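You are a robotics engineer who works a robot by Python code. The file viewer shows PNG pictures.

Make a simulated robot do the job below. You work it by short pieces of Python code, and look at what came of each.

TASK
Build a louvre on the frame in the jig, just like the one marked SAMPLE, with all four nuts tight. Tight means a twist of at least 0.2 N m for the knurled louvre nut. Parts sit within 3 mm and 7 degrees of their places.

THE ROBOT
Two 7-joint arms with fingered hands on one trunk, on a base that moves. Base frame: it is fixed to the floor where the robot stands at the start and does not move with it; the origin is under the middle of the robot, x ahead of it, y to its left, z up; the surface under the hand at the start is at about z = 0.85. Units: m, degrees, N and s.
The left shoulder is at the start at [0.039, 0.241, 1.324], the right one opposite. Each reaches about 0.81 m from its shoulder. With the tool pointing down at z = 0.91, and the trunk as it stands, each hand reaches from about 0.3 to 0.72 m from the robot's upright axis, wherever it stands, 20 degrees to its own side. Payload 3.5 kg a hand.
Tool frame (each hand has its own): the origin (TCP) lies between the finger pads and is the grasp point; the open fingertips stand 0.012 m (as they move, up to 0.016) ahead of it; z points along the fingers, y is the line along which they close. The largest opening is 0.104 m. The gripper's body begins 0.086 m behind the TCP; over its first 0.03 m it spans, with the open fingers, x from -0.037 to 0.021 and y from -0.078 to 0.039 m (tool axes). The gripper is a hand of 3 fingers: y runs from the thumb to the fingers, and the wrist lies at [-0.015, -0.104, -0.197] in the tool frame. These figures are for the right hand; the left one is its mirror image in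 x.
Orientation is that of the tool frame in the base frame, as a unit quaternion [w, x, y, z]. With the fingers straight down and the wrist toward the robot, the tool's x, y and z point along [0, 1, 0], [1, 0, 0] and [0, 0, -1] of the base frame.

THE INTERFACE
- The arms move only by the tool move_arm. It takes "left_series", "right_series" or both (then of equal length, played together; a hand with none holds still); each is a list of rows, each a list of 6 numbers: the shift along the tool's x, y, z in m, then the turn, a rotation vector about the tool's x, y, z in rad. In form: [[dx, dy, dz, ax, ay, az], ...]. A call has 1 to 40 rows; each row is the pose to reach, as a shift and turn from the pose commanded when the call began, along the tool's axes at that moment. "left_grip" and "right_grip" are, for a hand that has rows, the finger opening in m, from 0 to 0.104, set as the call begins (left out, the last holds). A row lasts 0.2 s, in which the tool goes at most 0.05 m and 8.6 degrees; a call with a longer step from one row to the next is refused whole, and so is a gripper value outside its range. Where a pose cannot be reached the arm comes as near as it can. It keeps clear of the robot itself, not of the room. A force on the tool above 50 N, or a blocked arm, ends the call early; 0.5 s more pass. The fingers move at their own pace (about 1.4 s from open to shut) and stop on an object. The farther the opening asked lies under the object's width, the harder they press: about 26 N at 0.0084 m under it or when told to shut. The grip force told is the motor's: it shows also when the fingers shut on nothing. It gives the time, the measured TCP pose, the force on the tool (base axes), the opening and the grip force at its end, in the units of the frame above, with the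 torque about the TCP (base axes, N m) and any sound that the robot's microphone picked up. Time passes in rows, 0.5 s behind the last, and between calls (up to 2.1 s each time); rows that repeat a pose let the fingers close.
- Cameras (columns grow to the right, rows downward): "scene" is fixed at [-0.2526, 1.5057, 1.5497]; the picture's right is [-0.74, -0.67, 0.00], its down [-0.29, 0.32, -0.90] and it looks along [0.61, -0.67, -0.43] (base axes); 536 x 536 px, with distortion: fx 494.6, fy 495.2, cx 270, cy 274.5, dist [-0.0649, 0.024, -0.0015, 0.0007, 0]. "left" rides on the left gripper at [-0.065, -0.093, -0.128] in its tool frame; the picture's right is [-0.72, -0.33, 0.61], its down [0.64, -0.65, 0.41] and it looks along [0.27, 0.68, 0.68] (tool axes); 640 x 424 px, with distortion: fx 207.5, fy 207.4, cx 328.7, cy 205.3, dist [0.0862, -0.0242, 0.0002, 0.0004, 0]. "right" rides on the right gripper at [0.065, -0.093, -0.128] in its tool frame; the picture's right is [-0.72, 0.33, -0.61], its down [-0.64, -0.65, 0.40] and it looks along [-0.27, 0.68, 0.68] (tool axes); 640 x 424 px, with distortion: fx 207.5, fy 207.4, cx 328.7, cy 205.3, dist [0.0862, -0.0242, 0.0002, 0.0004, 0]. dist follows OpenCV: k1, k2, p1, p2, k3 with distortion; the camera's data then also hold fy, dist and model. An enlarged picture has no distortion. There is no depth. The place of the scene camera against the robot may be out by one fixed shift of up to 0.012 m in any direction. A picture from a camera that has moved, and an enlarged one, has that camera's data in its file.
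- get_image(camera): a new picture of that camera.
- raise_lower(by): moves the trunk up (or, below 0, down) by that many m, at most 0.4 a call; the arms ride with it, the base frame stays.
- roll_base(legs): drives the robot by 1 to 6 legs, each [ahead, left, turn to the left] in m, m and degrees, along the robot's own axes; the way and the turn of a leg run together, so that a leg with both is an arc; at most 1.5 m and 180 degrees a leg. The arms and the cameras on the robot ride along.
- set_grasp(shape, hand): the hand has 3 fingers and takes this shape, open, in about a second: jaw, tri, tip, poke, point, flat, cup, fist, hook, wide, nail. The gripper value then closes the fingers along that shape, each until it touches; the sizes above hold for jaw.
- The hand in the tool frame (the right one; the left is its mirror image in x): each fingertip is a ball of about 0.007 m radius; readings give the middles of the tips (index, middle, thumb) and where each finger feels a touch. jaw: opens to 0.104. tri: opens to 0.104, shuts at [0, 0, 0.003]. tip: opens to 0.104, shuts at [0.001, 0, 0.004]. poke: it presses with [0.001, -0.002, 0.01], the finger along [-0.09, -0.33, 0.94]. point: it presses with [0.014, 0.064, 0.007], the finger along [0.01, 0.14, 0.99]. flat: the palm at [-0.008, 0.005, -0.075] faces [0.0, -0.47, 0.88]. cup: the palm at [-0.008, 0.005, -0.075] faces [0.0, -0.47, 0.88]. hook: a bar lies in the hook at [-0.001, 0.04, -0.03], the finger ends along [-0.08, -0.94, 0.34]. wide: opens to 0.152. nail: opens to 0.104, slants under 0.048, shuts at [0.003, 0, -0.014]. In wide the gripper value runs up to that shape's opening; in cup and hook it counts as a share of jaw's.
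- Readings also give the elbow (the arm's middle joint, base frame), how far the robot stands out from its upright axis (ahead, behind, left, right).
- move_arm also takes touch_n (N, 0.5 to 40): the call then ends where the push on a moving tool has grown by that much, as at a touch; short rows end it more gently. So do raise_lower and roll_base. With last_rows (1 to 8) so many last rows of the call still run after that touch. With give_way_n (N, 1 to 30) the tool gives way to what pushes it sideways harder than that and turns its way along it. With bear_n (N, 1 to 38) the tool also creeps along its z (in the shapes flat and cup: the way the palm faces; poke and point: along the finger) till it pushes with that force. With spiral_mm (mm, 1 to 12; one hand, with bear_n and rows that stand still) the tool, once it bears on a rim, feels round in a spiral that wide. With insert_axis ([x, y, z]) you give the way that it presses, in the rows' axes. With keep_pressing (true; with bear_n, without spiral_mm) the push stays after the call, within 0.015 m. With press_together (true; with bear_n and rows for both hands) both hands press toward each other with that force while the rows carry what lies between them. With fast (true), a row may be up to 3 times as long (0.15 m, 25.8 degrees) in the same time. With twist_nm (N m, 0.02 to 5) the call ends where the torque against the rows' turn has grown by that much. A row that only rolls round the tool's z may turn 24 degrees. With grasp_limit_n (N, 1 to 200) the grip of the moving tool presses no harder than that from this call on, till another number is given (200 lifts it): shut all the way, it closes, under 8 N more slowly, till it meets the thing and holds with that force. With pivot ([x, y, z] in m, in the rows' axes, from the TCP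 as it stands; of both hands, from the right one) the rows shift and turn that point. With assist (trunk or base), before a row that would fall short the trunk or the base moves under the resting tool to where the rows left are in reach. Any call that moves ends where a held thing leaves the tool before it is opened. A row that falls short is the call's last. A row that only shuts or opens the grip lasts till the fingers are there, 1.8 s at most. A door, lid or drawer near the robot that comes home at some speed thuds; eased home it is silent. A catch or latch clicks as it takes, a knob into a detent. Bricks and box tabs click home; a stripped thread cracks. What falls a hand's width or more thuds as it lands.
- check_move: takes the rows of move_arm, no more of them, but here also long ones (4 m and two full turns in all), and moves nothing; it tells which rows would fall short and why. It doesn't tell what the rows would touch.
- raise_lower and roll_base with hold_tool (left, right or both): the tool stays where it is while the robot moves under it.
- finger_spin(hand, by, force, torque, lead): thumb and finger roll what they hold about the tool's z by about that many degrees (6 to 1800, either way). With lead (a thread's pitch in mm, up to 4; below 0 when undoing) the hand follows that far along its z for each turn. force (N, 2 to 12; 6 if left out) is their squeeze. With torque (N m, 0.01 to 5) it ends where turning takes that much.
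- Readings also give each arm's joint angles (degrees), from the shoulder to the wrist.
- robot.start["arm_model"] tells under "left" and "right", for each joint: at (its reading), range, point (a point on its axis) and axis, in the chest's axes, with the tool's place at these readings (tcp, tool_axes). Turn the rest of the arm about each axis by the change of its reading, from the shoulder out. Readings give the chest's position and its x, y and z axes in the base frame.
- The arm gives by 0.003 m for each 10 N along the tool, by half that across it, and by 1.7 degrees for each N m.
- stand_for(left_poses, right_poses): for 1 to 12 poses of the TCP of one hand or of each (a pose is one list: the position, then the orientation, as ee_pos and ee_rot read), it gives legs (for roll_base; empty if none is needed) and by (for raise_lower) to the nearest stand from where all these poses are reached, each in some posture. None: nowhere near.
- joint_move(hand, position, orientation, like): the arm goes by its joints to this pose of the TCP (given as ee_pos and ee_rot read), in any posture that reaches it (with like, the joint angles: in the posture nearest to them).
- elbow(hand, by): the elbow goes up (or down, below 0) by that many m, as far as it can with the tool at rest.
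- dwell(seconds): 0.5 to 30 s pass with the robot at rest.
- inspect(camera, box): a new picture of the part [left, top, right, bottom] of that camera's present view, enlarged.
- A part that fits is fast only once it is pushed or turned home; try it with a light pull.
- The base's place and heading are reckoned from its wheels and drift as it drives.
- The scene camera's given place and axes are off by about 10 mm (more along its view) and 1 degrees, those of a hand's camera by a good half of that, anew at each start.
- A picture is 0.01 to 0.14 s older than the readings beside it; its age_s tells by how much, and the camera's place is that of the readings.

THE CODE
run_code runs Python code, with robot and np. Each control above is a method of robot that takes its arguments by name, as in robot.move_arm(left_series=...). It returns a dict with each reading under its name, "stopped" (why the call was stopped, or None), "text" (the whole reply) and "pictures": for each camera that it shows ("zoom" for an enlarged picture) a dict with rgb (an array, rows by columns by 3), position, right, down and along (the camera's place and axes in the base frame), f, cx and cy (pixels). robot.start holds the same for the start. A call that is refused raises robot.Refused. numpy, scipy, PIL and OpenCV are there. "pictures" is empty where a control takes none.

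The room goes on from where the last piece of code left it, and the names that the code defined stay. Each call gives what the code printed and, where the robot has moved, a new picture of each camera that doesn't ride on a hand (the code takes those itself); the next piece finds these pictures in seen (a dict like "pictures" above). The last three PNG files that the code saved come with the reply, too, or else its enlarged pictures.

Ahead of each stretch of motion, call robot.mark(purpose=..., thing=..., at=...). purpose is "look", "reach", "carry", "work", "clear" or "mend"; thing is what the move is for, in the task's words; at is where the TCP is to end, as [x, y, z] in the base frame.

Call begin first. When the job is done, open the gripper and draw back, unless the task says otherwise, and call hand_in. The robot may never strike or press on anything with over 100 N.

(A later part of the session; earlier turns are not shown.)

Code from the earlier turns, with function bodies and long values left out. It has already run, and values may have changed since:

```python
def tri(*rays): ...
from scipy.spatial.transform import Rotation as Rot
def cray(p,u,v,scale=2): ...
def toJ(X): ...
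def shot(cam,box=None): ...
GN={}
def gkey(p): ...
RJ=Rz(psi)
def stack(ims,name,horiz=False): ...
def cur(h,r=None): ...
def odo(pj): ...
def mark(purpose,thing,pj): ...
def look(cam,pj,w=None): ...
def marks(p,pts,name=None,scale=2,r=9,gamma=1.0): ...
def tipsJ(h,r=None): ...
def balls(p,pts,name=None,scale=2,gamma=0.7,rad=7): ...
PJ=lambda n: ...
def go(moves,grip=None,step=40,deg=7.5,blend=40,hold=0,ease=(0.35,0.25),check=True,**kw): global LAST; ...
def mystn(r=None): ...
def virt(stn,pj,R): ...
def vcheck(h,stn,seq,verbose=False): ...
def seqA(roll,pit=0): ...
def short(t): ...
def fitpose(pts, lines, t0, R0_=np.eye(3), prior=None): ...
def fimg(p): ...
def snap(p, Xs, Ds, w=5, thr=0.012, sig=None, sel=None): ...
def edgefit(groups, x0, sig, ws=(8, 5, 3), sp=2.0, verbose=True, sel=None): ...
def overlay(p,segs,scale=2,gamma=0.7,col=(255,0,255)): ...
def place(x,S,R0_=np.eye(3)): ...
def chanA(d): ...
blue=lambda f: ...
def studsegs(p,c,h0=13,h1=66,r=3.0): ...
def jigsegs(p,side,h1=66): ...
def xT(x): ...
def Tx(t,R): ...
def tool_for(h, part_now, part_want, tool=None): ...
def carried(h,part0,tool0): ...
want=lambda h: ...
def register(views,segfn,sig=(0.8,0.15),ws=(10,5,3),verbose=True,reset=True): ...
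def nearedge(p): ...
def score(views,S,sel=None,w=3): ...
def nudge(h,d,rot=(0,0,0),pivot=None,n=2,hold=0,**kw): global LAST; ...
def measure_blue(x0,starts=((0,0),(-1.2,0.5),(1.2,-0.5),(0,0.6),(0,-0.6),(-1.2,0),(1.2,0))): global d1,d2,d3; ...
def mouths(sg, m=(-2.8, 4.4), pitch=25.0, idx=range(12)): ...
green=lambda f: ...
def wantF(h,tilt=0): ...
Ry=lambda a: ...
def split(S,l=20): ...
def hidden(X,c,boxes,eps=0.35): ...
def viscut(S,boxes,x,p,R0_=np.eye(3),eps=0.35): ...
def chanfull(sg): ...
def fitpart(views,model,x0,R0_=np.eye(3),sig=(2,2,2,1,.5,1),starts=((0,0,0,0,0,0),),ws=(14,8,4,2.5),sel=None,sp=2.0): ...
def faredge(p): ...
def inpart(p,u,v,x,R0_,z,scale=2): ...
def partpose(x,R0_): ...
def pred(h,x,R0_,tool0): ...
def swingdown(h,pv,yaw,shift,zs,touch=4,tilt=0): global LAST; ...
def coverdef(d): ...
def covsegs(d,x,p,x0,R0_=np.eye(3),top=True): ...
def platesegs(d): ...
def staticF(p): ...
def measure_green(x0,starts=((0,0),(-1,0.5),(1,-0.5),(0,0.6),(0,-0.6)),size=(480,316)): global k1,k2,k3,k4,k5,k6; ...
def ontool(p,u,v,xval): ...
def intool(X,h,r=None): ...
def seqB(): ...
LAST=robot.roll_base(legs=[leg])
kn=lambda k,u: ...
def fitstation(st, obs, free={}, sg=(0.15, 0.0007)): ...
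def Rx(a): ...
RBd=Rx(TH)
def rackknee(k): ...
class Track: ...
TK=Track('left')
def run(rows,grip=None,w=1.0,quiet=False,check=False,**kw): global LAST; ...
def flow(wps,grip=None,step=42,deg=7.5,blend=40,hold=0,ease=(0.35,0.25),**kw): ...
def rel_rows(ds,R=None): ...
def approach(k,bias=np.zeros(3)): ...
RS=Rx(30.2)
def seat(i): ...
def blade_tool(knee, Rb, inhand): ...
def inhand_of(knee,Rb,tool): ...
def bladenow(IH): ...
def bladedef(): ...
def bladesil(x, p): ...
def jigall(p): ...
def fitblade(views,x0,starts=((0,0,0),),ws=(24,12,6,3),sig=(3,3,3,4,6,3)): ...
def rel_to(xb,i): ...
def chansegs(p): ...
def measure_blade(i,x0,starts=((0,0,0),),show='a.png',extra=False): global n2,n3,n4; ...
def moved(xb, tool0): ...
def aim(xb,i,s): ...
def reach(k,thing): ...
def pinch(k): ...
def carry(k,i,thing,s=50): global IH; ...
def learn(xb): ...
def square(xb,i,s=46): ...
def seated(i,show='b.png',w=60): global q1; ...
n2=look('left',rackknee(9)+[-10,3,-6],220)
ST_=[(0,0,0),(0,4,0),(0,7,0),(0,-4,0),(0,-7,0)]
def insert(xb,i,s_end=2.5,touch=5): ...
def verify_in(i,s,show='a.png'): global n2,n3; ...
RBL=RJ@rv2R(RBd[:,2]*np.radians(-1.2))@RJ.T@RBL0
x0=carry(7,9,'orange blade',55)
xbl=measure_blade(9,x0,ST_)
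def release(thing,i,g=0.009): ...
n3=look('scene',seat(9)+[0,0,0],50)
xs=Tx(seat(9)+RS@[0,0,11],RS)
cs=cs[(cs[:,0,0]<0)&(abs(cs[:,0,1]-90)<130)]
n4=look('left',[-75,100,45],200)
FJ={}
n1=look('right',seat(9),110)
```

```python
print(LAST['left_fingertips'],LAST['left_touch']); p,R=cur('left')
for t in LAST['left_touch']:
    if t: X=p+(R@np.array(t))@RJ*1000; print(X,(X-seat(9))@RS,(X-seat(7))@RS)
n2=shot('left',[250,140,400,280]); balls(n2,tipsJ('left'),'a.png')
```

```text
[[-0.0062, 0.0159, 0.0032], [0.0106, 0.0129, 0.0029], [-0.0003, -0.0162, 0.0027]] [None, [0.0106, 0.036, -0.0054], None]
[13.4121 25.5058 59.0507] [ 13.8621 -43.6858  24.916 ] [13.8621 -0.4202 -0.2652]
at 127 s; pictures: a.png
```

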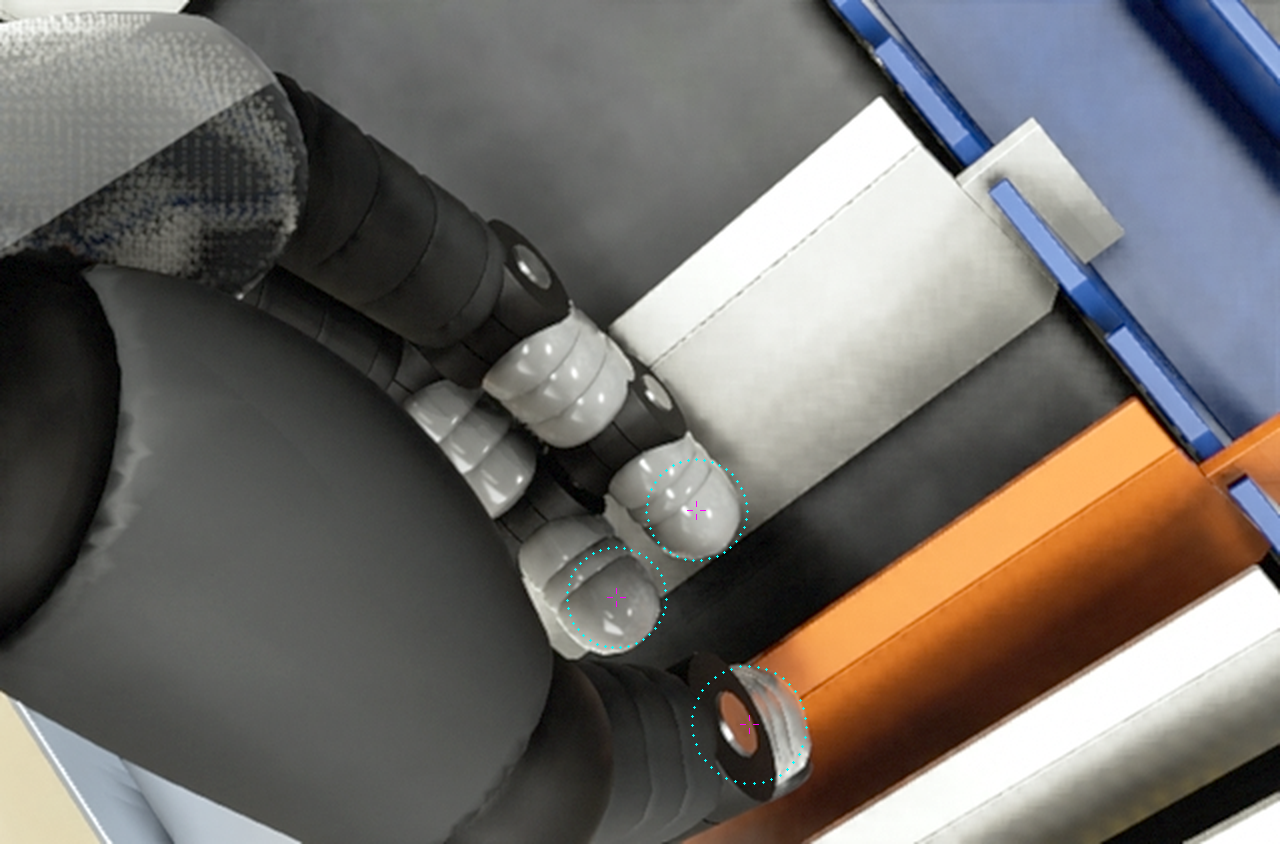

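```python
GR=np.array([-0.3,-1.7,-2.9])
def reach(k,thing):
    p,R=TK.now(); A=approach(k); mark('reach',thing,A[-1][0])
    top=p+RS@[0,-3,30]; top[2]=max(top[2],102); a0=A[0][0]+[0,-4,14]
    flow([(top,R,22),(a0,RBL,25),A[1],A[2]],0.015,ease=(0.3,0.1),w=1)
    print(' tips in blade axes',np.round((tipsJ('left')-rackknee(k))@RBd,1).tolist(),LAST.get('left_touch'))
reach(6,'orange blade')
n2=look('left',rackknee(6)+[-10,3,-6],220); xr=Tx(rackknee(6),RBd); overlay(n2,place(xr,bladesil(xr,n2))).resize((800,528)).save('a.png'); seated(7,'b.png',70)
```

```text
t 130.7 J [  -3.  -443.7   49. ] err [-0.5 -0.1 -0.3 -0.1  0.   0.4] F [-1.   0.5 -0.5] w 0.0159 g 0.0 touch 0 []
 tips in blade axes [[-9.4, -17.2, -9.0], [7.3, -18.6, -9.3], [-2.7, 12.3, -7.8]] None
at 131 s; pictures: scene, a.png, b.png
```

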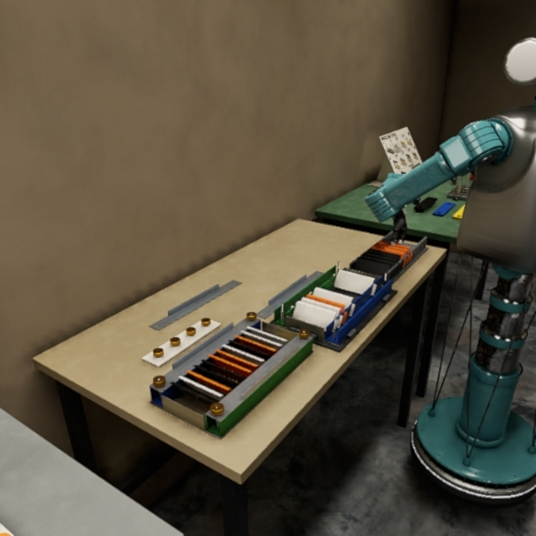

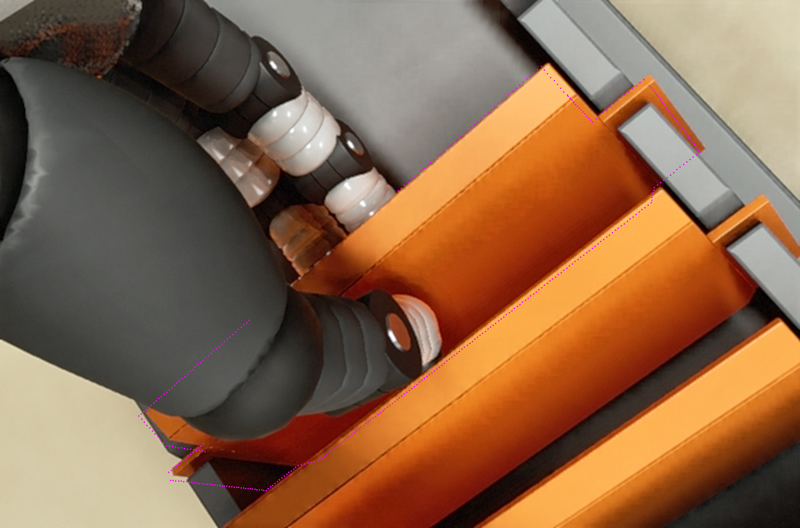

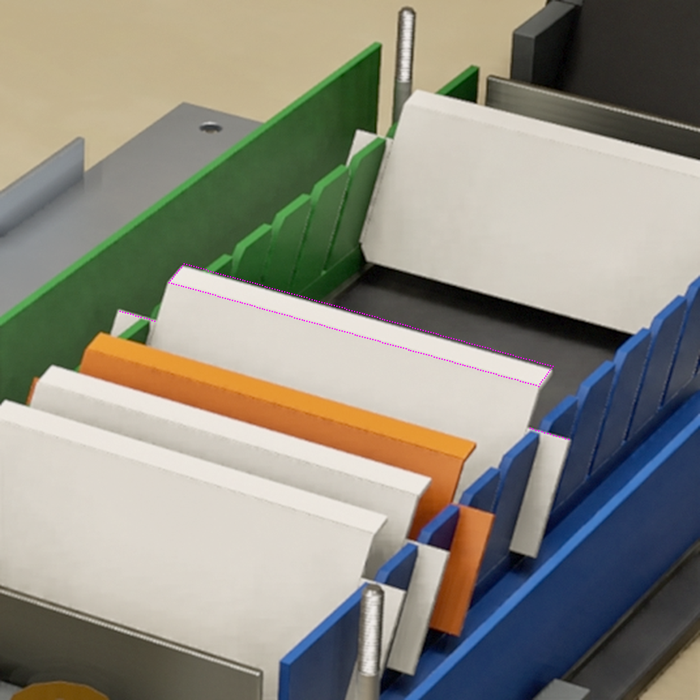

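```python
def pinch(k):
    c=approach(k)[-1][0]+RBd@[0,0.5,-0.3]-0.7*TK.err()[:3]; d=c-TK.now()[0]
    run(rel_rows([d]*2,RBL),0.0,w=0.5,grasp_limit_n=9)
    print(' touch',LAST.get('left_touch'),'tips',np.round((tipsJ('left')-rackknee(k))@RBd,1).tolist())
    assert LAST['left_grip_force']>5
pinch(6); IHD=np.array([0,0.6,-0.5,-2,2.5,-1.5])
x0=carry(6,6,'orange blade',55)
ST_=[(0,0,0),(0,4,0),(0,7,2),(0,-4,0),(-3,0,-3)]
xbl=measure_blade(6,x0,ST_); d_=learn(xbl)
```

```text
t 131.5 J [  -1.3 -444.5   51.3] err [-1.1 -1.4 -0.3  0.1  0.1  0.3] F [-0.5 -0.6  0.1] w 0.0 g 3.5 touch 3 []
 touch [[-0.0068, 0.0032, -0.007], None, [-0.0001, -0.0033, 0.0036]] tips [[-7.9, -7.9, -7.9], [9.5, -9.2, -6.5], [-1.3, 7.3, -5.1]]
Traceback (most recent call last):
  File "code90", line 7, in <module>
    pinch(6); IHD=np.array([0,0.6,-0.5,-2,2.5,-1.5])
    ~~~~~^^^
  File "code90", line 6, in pinch
    assert LAST['left_grip_force']>5
           ^^^^^^^^^^^^^^^^^^^^^^^^^
AssertionError
at 131 s; pictures: scene
```

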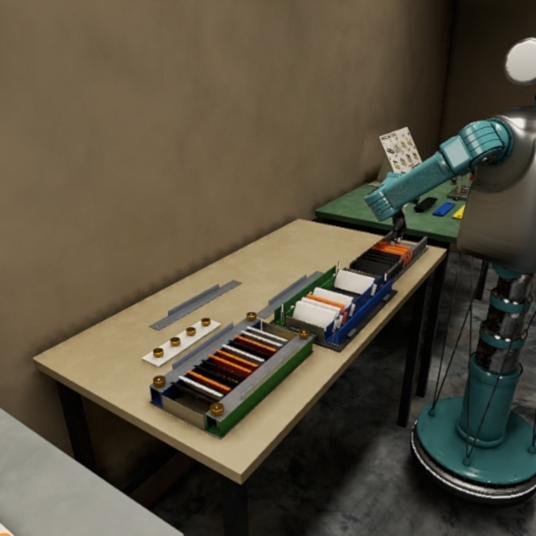

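```python
run([[0,0,0,0,0,0]],0.0,w=0.3); print(LAST.get('left_touch'),np.round((tipsJ('left')-rackknee(6))@RBd,1).tolist()); assert LAST['left_grip_force']>6
def pinch(k):
    c=approach(k)[-1][0]+RBd@[0,0.5,-0.3]-0.7*TK.err()[:3]; d=c-TK.now()[0]
    run(rel_rows([d]*4,RBL),0.0,w=0.5,grasp_limit_n=9)
    print(' touch',LAST.get('left_touch'),'tips',np.round((tipsJ('left')-rackknee(k))@RBd,1).tolist())
    assert LAST['left_grip_force']>5
IHD=np.array([0,0.6,-0.5,-2,2.5,-1.5])
x0=carry(6,6,'orange blade',55)
ST_=[(0,0,0),(0,4,0),(0,7,2),(0,-4,0),(-3,0,-3)]
xbl=measure_blade(6,x0,ST_); d_=learn(xbl)
```

```text
t 132.2 J [  -1.4 -444.4   51.3] err [-1.1 -1.2 -0.3  0.1  0.   0.2] F [0.2 1.3 1.1] w 0.0 g 9.4 touch 3 []
[[-0.0061, 0.0008, -0.0021], [0.0099, -0.0004, 0.0045], [-0.0003, -0.0023, 0.003]] [[-6.9, -6.0, -8.1], [9.4, -6.7, -5.4], [-1.5, 7.3, -5.3]]
t 135.7 J [  1.4 -29.2 105.5] err [ 1.1 -1.3  0.9  0.   0.1  0.1] F [-0.9  0.3 -0.4] w 0.0 g 9.0 touch 3 []
reg [ 0.1  0.5 -0.1  0.  -0.3  0.1] score [322, 287] knee [ 0.3  0.9 56.9] rot [-4.5 -2.3 -1. ] tab ends n [-1.9 -3.8] u 2.1
 in-hand change [-0.4  1.7  0.4 -6.7  0.2 -2.3]
at 136 s; pictures: scene, a.png
```

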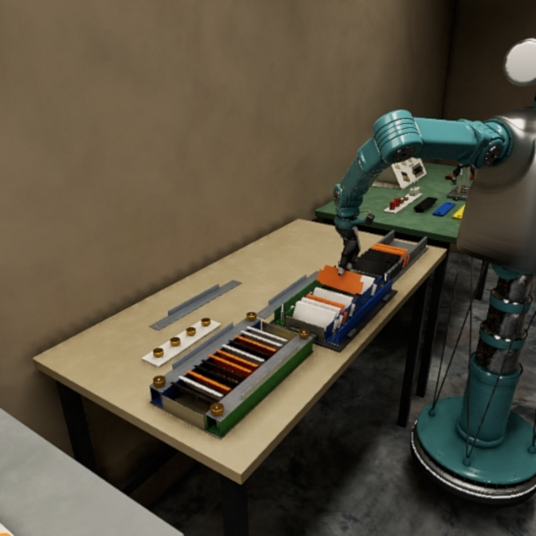

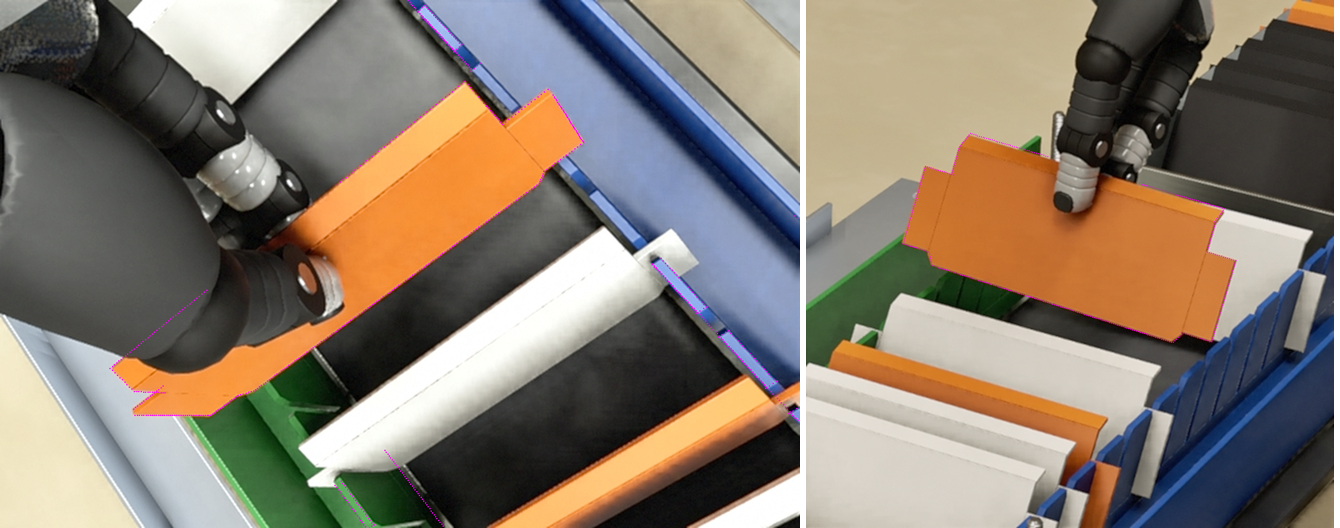

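```python
def release_hi(thing,i,g=0.011):
    p,R=TK.now(); n0=((p-seat(i))@RS)[1]
    ds=[RS@[0,a-n0,b] for a,b in ((-3.7,1),(-5.5,5),(-8.5,12),(-11,22))]
    mark('clear',thing,p+ds[-1]); run(rel_rows(ds),g,w=0.7); print(' touch',LAST.get('left_touch'))
insert(xbl,6,22); verify_in(6,22,'c.png')
release_hi('orange blade',6); seated(6,'b.png',50)
```

```text
t 137.9 J [ -1.7 -12.2  71.9] err [-1.1 -1.1 -1.4 -0.1 -0.  -0. ] F [0.4 0.  0. ] w 0.0 g 9.4 touch 3 []
t 139.0 J [ -0.4 -29.6  86.7] err [ 0.1 -0.7 -1.5 -0.1 -0.  -0. ] F [ 0.3  0.9 -0.2] w 0.012 g 0.0 touch 0 []
 touch None
at 139 s; pictures: scene, c.png, b.png
```

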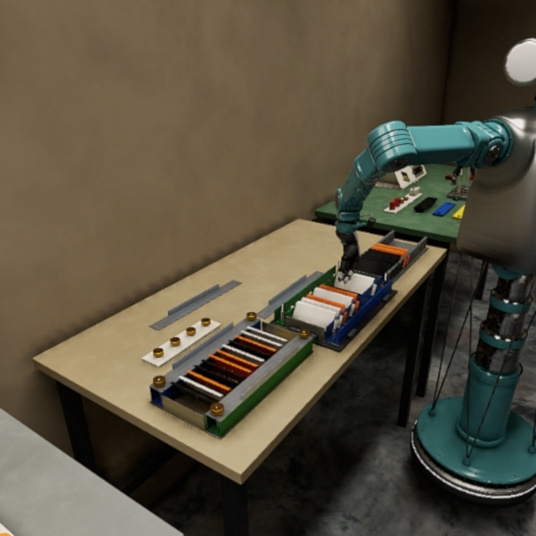

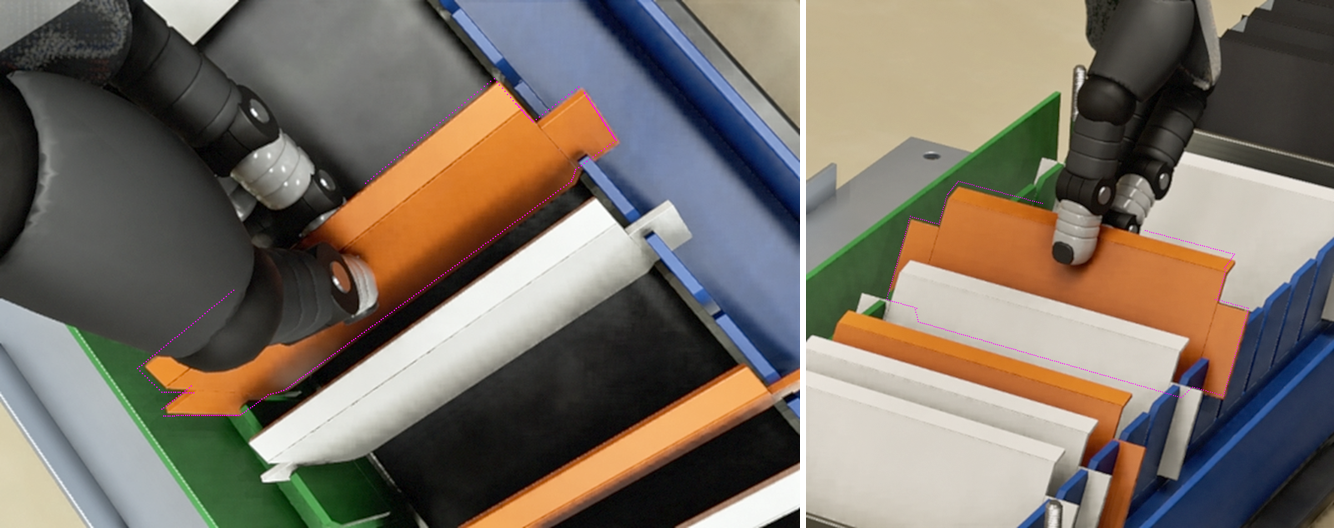

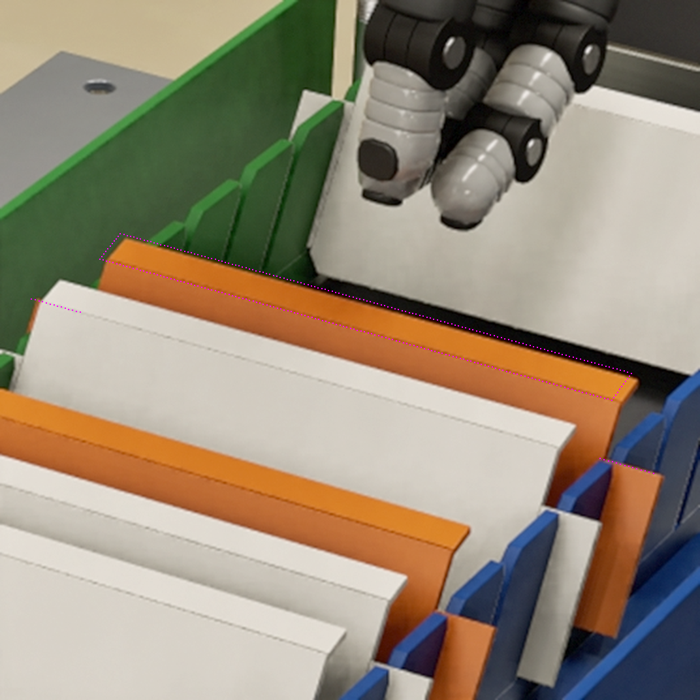

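```python
GR=np.array([-0.3,-1.9,-3.8])
reach(5,'orange blade'); pinch(5); IHD=np.array([-0.3,1.0,-0.3,-3.5,1.5,-2])
x0=carry(5,5,'orange blade',55)
xbl=measure_blade(5,x0,ST_); d_=learn(xbl)
```

```text
t 142.3 J [   0.8 -412.7   50.2] err [ 0.8  0.5 -0.3 -0.1  0.1  0.1] F [ 0.8 -0.3  0.1] w 0.0149 g 0.1 touch 0 []
 tips in blade axes [[-5.6, -16.7, -9.3], [11.0, -17.3, -9.0], [1.4, 12.8, -7.0]] None
t 143.5 J [   0.6 -414.6   51.8] err [ 1.4 -1.4  1.  -0.   0.1  0.1] F [ 0.1  1.4 -0.6] w 0.0003 g 9.1 touch 3 []
 touch [[-0.0065, 0.0008, 0.0019], [0.0113, -0.0005, 0.0032], [0.0001, -0.002, 0.0023]] tips [[-5.6, -6.9, -7.2], [11.4, -7.8, -4.9], [1.1, 5.5, -4.1]]
t 146.9 J [ -1.1 -51.9 102.1] err [-0.3  0.4 -0.6  0.2 -0.2  0. ] F [-0.2 -0.3 -0.6] w 0.0003 g 8.9 touch 3 []
reg [-0.3  0.8 -0.4  0.1 -0.3  0. ] score [287, 292] knee [ 0.2 -1.4 54.3] rot [3.2 0.3 0.5] tab ends n [0.7 1.8] u 0.0
 in-hand change [-0.1 -0.4 -0.8 -0.3  1.7 -1.5]
at 147 s; pictures: scene, a.png
```

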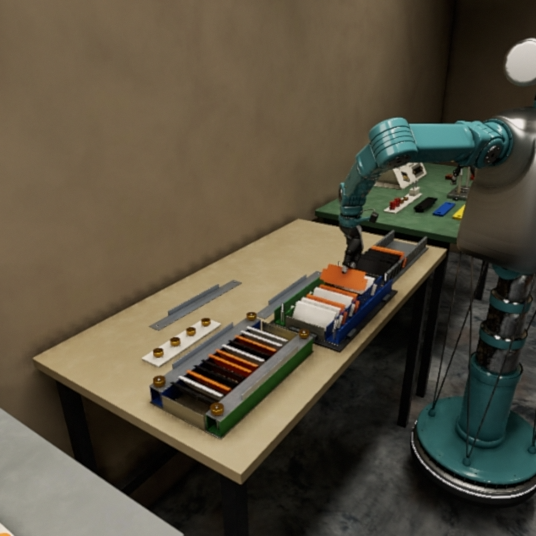

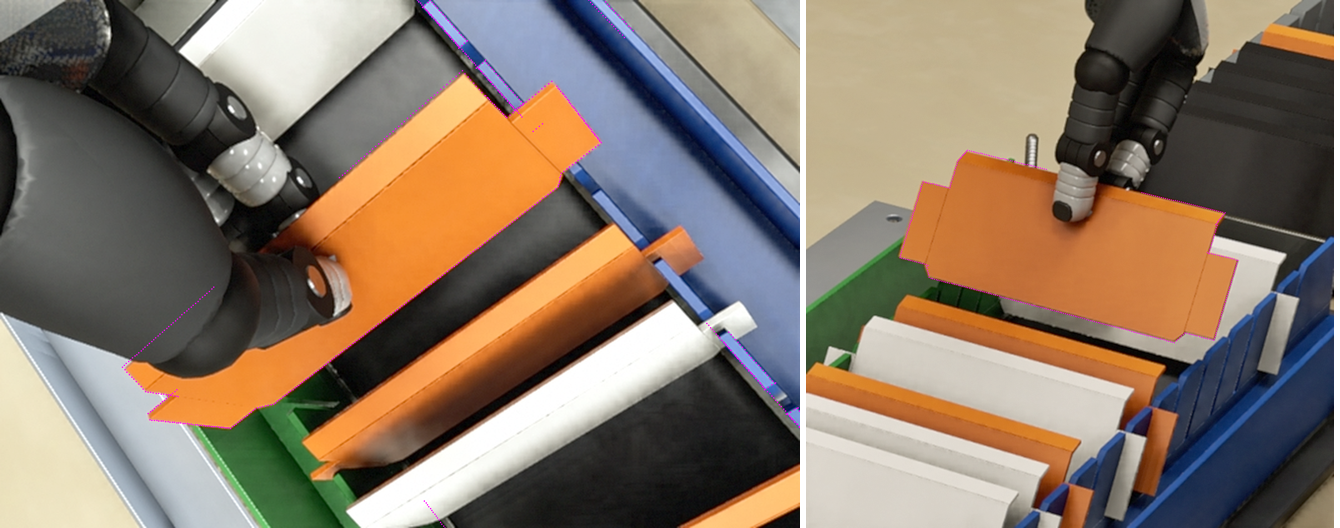

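```python
insert(xbl,5,8); release_hi('orange blade',5)
reach(4,'orange blade'); seated(5,None,50).resize((500,500)).save('b.png')
pinch(4); IHD=np.array([-0.2,0.4,-0.5,-2,1.5,-1.7])
x0=carry(4,2,'orange blade',55)
xbl=measure_blade(2,x0,ST_); d_=learn(xbl)
```

```text
t 149.5 J [ -0.6 -29.1  63.1] err [ 0.3 -1.  -0.2 -0.1 -0.3  0.2] F [-0.3 -0.6  0.2] w 0.0003 g 8.6 touch 3 []
t 150.8 J [ -1.3 -47.8  78.7] err [-0.3 -0.3  1.2  0.  -0.3  0.1] F [-0.4  1.1 -0.4] w 0.0125 g 0.0 touch 0 []
 touch None
t 153.9 J [  -1.1 -383.    51.8] err [-0.6  0.4  1.   0.1  0.  -0. ] F [-0.1 -2.   1.3] w 0.0152 g 0.0 touch 3 []
 tips in blade axes [[-7.1, -15.4, -7.4], [10.0, -14.5, -6.9], [-0.9, 14.3, -5.8]] [None, None, [-0.0024, -0.0208, 0.0085]]
t 155.2 J [  -1.4 -384.4   48.5] err [-1.4 -1.1 -1.3  0.1 -0.2  0. ] F [-1.6  0.2  0.1] w 0.0006 g 8.4 touch 3 []
 touch [[-0.0058, 0.0007, 0.002], [0.0114, 0.0002, 0.0038], [0.0001, -0.0019, 0.0032]] tips [[-6.6, -9.3, -8.3], [9.4, -9.4, -8.5], [-0.8, 3.5, -8.0]]
t 158.1 J [  -1.8 -126.7  103.2] err [-1.6  0.3  0.8  0.   0.   0.1] F [-0.4  0.6  0.1] w 0.0005 g 8.8 touch 3 []
reg [-0.7  0.3  0.2 -0.  -0.3  0. ] score [315, 258] knee [-0.2 -0.5 56.9] rot [ 1.8 -0.9  2.5] tab ends n [-1.6  3.6] u 0.5
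 in-hand change [-0.2 -0.1  1.4 -0.2  0.6  0.8]
at 158 s; pictures: scene, b.png, a.png
```

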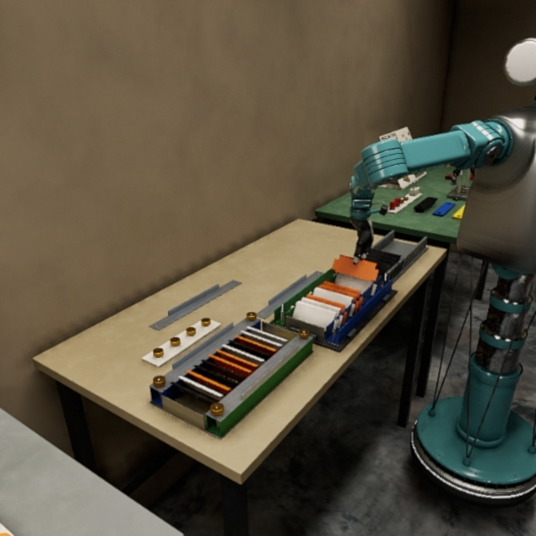

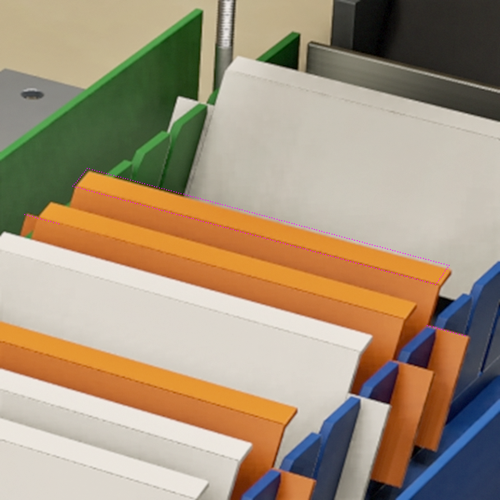

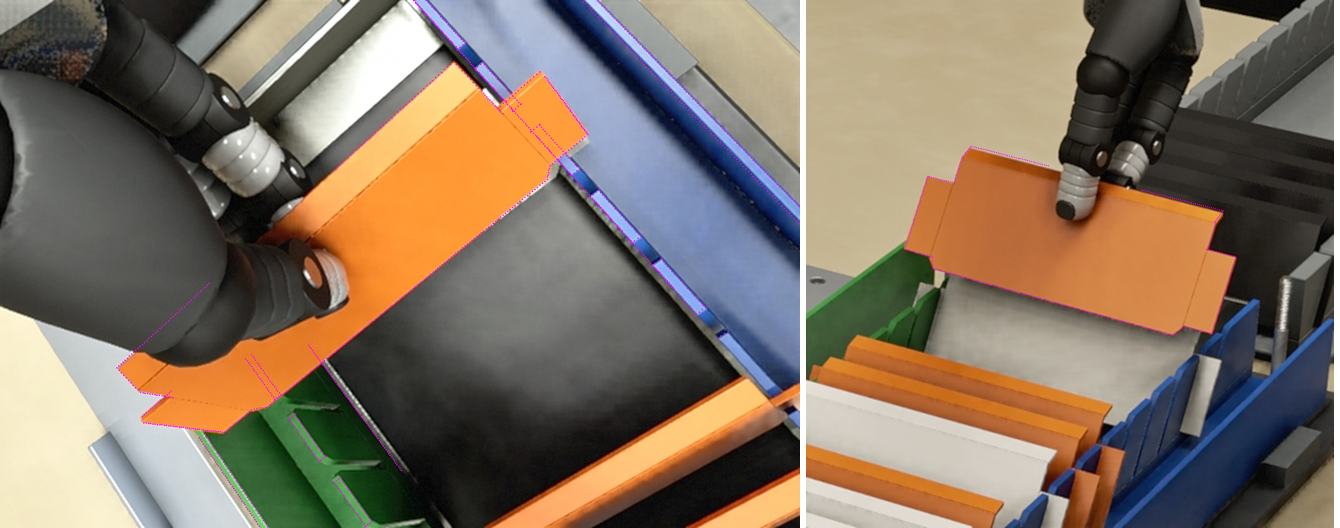

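```python
insert(xbl,2,25.5,touch=6); print(LAST['left_touch'],LAST['left_fingertips']); verify_in(2,25.5,'c.png')
```

```text
t 159.9 J [   1.  -112.8   74.5] err [ 1.  -1.7 -0.8 -0.1  0.1  0.1] F [-0.1  0.7  0. ] w 0.0001 g 8.7 touch 3 []
[[-0.0056, 0.0003, -0.0003], [0.0116, -0.0005, 0.0025], [0.0007, -0.002, 0.0028]] [[-0.0065, 0.0054, 0.0041], [0.0113, 0.0048, 0.0031], [0.0004, -0.0072, 0.003]]
at 160 s; pictures: scene, c.png
```

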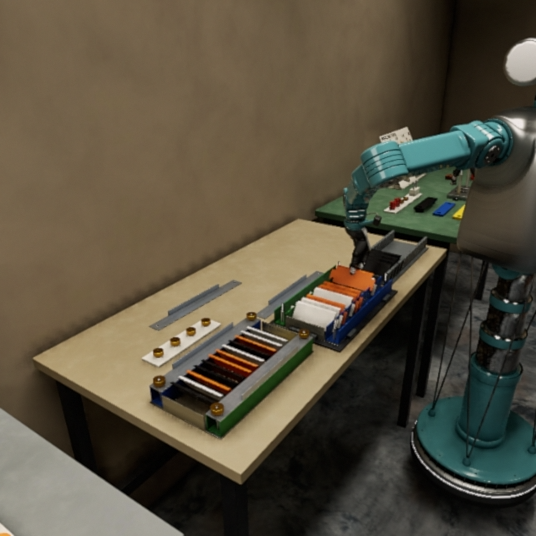

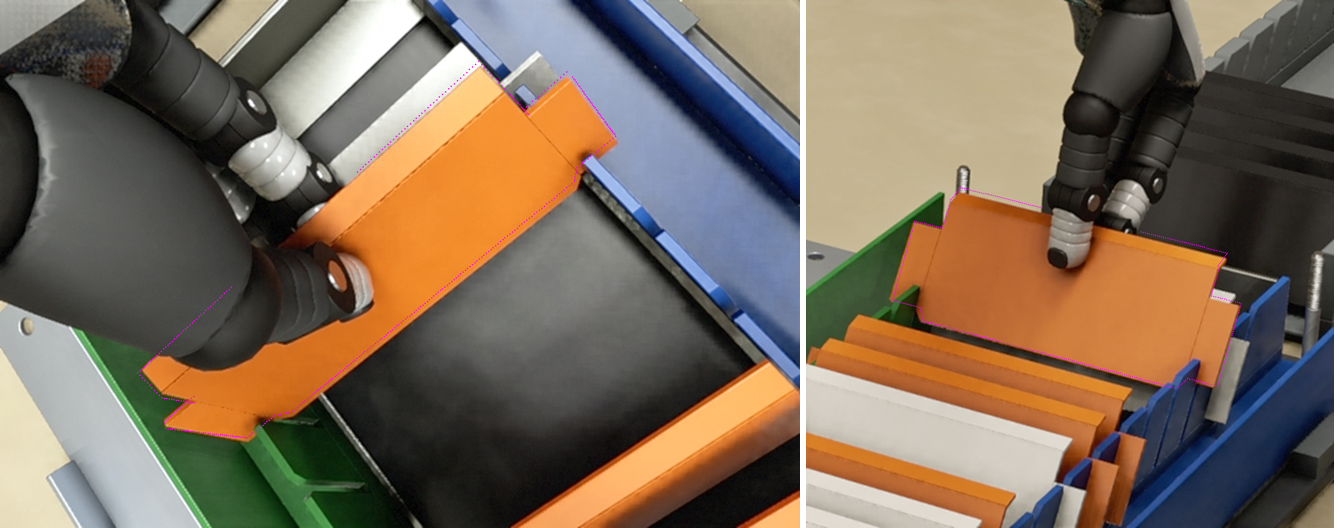

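```python
release_hi('orange blade',2); seated(2,'b.png',50)
```

```text
t 161.2 J [  -0.4 -131.8   90.1] err [-0.3 -1.9  0.2 -0.1  0.1  0.1] F [ 0.3  1.1 -0.2] w 0.0093 g 0.0 touch 0 []
 touch None
at 161 s; pictures: scene, b.png
```

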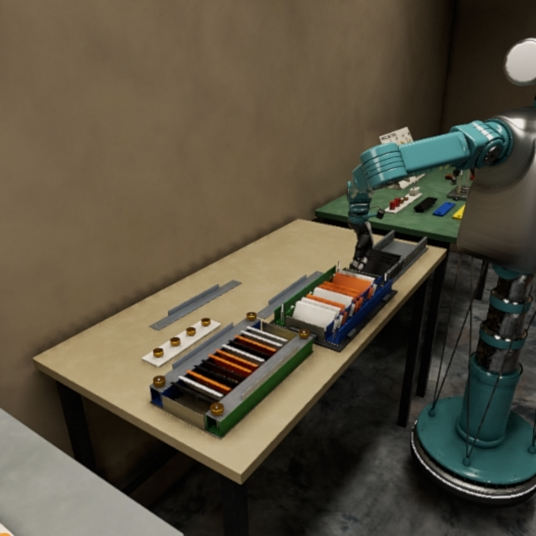

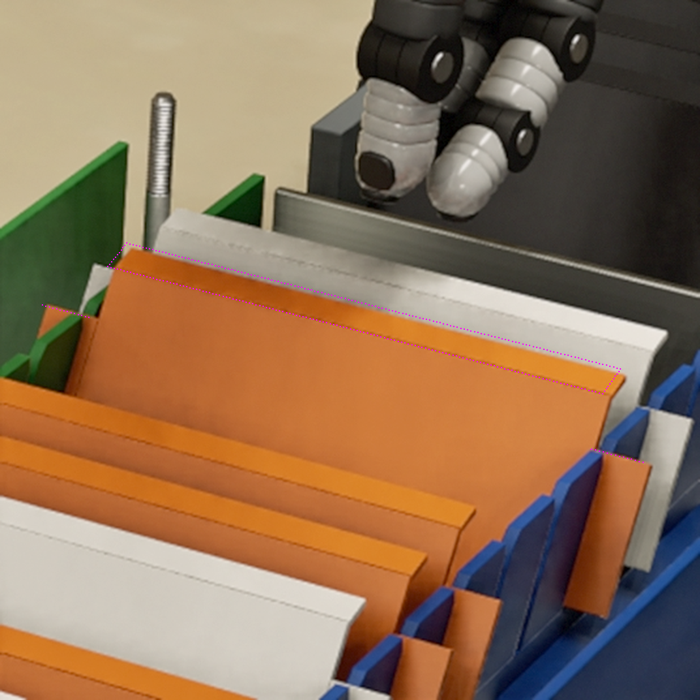

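```python
GR=np.array([0.2,-2.0,-3.4])
reach(3,'black blade'); pinch(3); IHD=np.array([-0.2,0.2,0,-1.5,1.0,-1.0])
x0=carry(3,8,'black blade',55)
xbl=measure_blade(8,x0,ST_); d_=learn(xbl)
```

```text
t 163.7 J [   1.5 -355.2   51.1] err [ 1.2 -1.3  0.2 -0.2  0.2  0.1] F [0.4 0.3 0.4] w 0.0152 g 0.1 touch 0 []
 tips in blade axes [[-4.4, -18.3, -6.0], [12.2, -17.3, -6.7], [1.8, 11.9, -5.7]] None
t 165.0 J [  -1.  -353.8   50.6] err [-0.2 -1.4 -0.2 -0.3  0.2  0.1] F [ 0.6  0.5 -0.1] w 0.0008 g 9.8 touch 3 []
 touch [[-0.0058, 0.001, 0.0031], [0.0104, -0.0009, 0.0041], [-0.0004, -0.0016, 0.0025]] tips [[-6.8, -6.6, -7.8], [10.6, -8.1, -8.1], [-1.5, 4.9, -5.4]]
t 168.5 J [ -1.7  24.2 102.8] err [-0.8 -0.3 -0.1  0.  -0.1  0.1] F [-0.4  0.2  0.1] w 0.0008 g 8.9 touch 3 []
reg [-0.5  1.7 -1.3  0.2 -0.1  0. ] score [298, 254] knee [-1.3  0.8 55.1] rot [ 0.  -0.2  0.8] tab ends n [-0.1  1.7] u -1.2
 in-hand change [-1.4  1.   0.1 -1.5  0.8 -0.2]
at 168 s; pictures: scene, a.png
```

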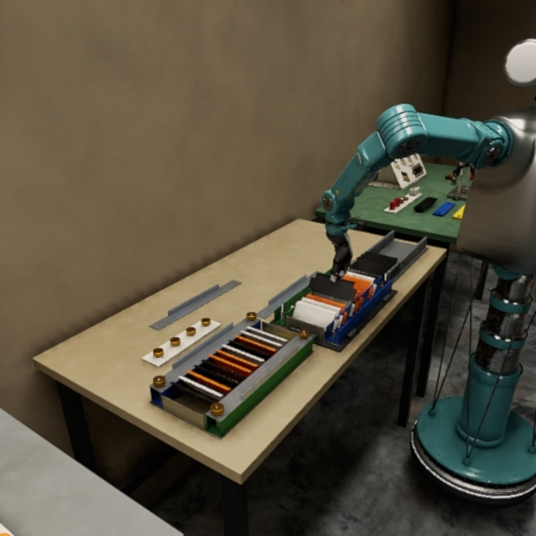

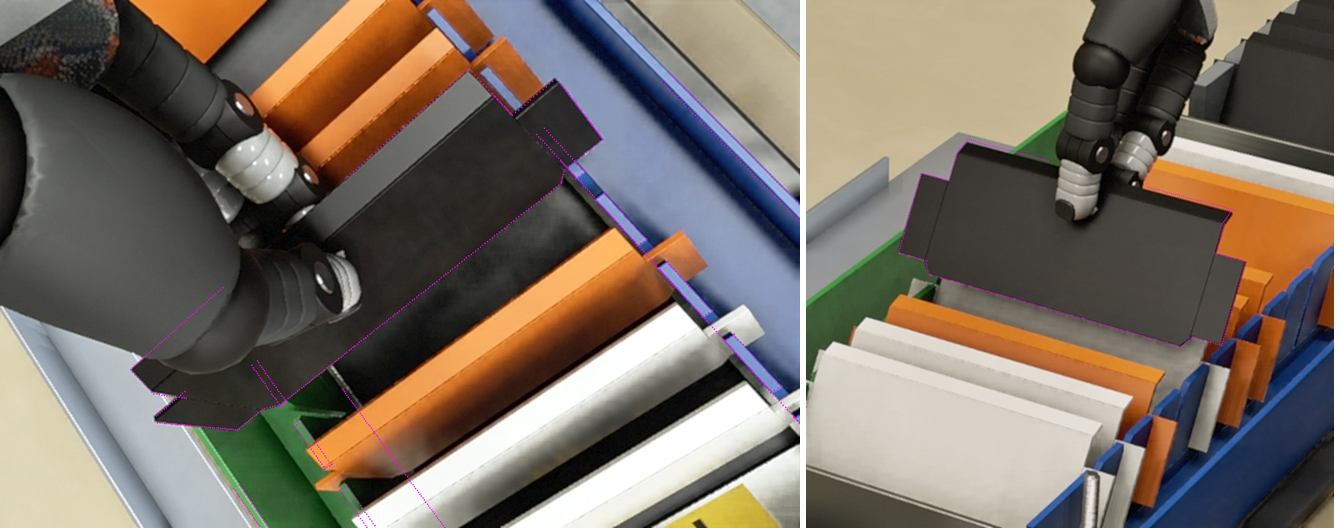

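```python
insert(xbl,8,25.0,touch=6); release_hi('black blade',8)
def seat_err(i):
    q=look('scene',seat(i)+[0,0,-5],50); xs=Tx(seat(i),RS)
    S=np.array([[[-71.7,0,-12],[-62,0,-12]],[[-71.7,0,-13],[-71.7,0,-30]],[[-55,0,0],[55,0,0]]],float)
    return q
seated(8,None,50).resize((600,600)).save('b.png')
```

```text
t 170.3 J [-0.4 38.1 75.3] err [-0.6 -0.7 -1.1  0.1  0.1  0.2] F [-0.8 -0.3 -0.1] w 0.0008 g 8.8 touch 3 []
t 171.5 J [ 1.2 19.6 89.8] err [ 0.9 -0.2 -0.9  0.1 -0.   0.1] F [0.3 0.1 0.3] w 0.0099 g 0.1 touch 0 []
 touch None
at 171 s; pictures: scene, b.png
```

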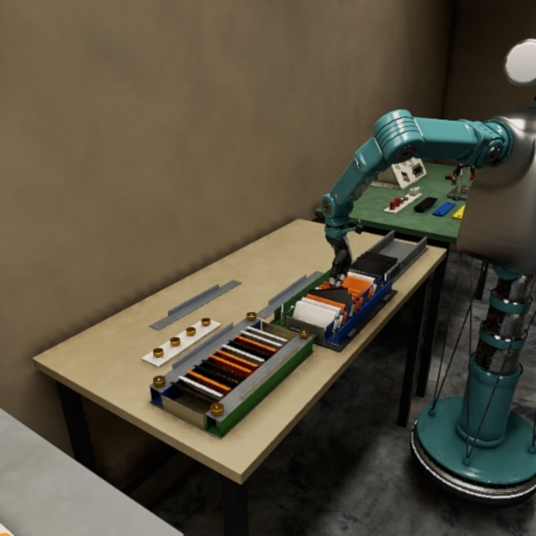

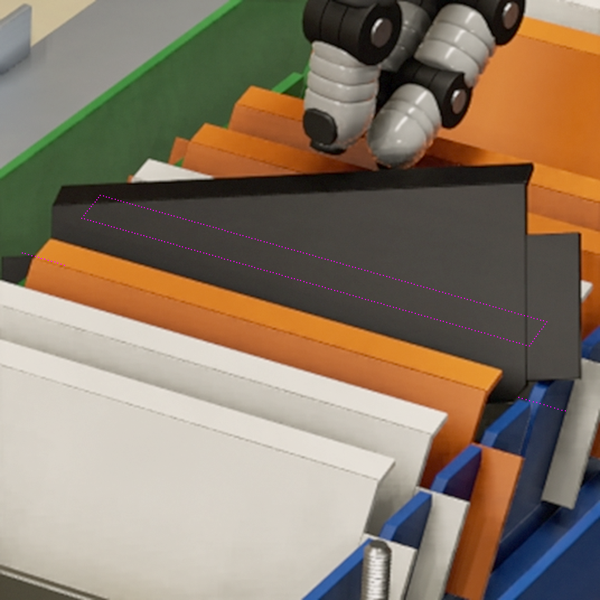

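```python
n2=look('left',seat(8)+[-15,0,0],230); n3=look('scene',seat(8)+[0,0,5],60); n4=look('left',seat(8)+[-66,5,0],107); n5=look('scene',seat(8)+[-66,5,-5],30)
marks(n2,[],'a.png',gamma=0.6); marks(n3,[],'b.png',gamma=0.6); stack([marks(n4,[],None,gamma=0.6).resize((960,633)),marks(n5,[],None,gamma=0.6).resize((633,633))],'c.png',True)
```

```text
at 171 s; pictures: a.png, b.png, c.png
```

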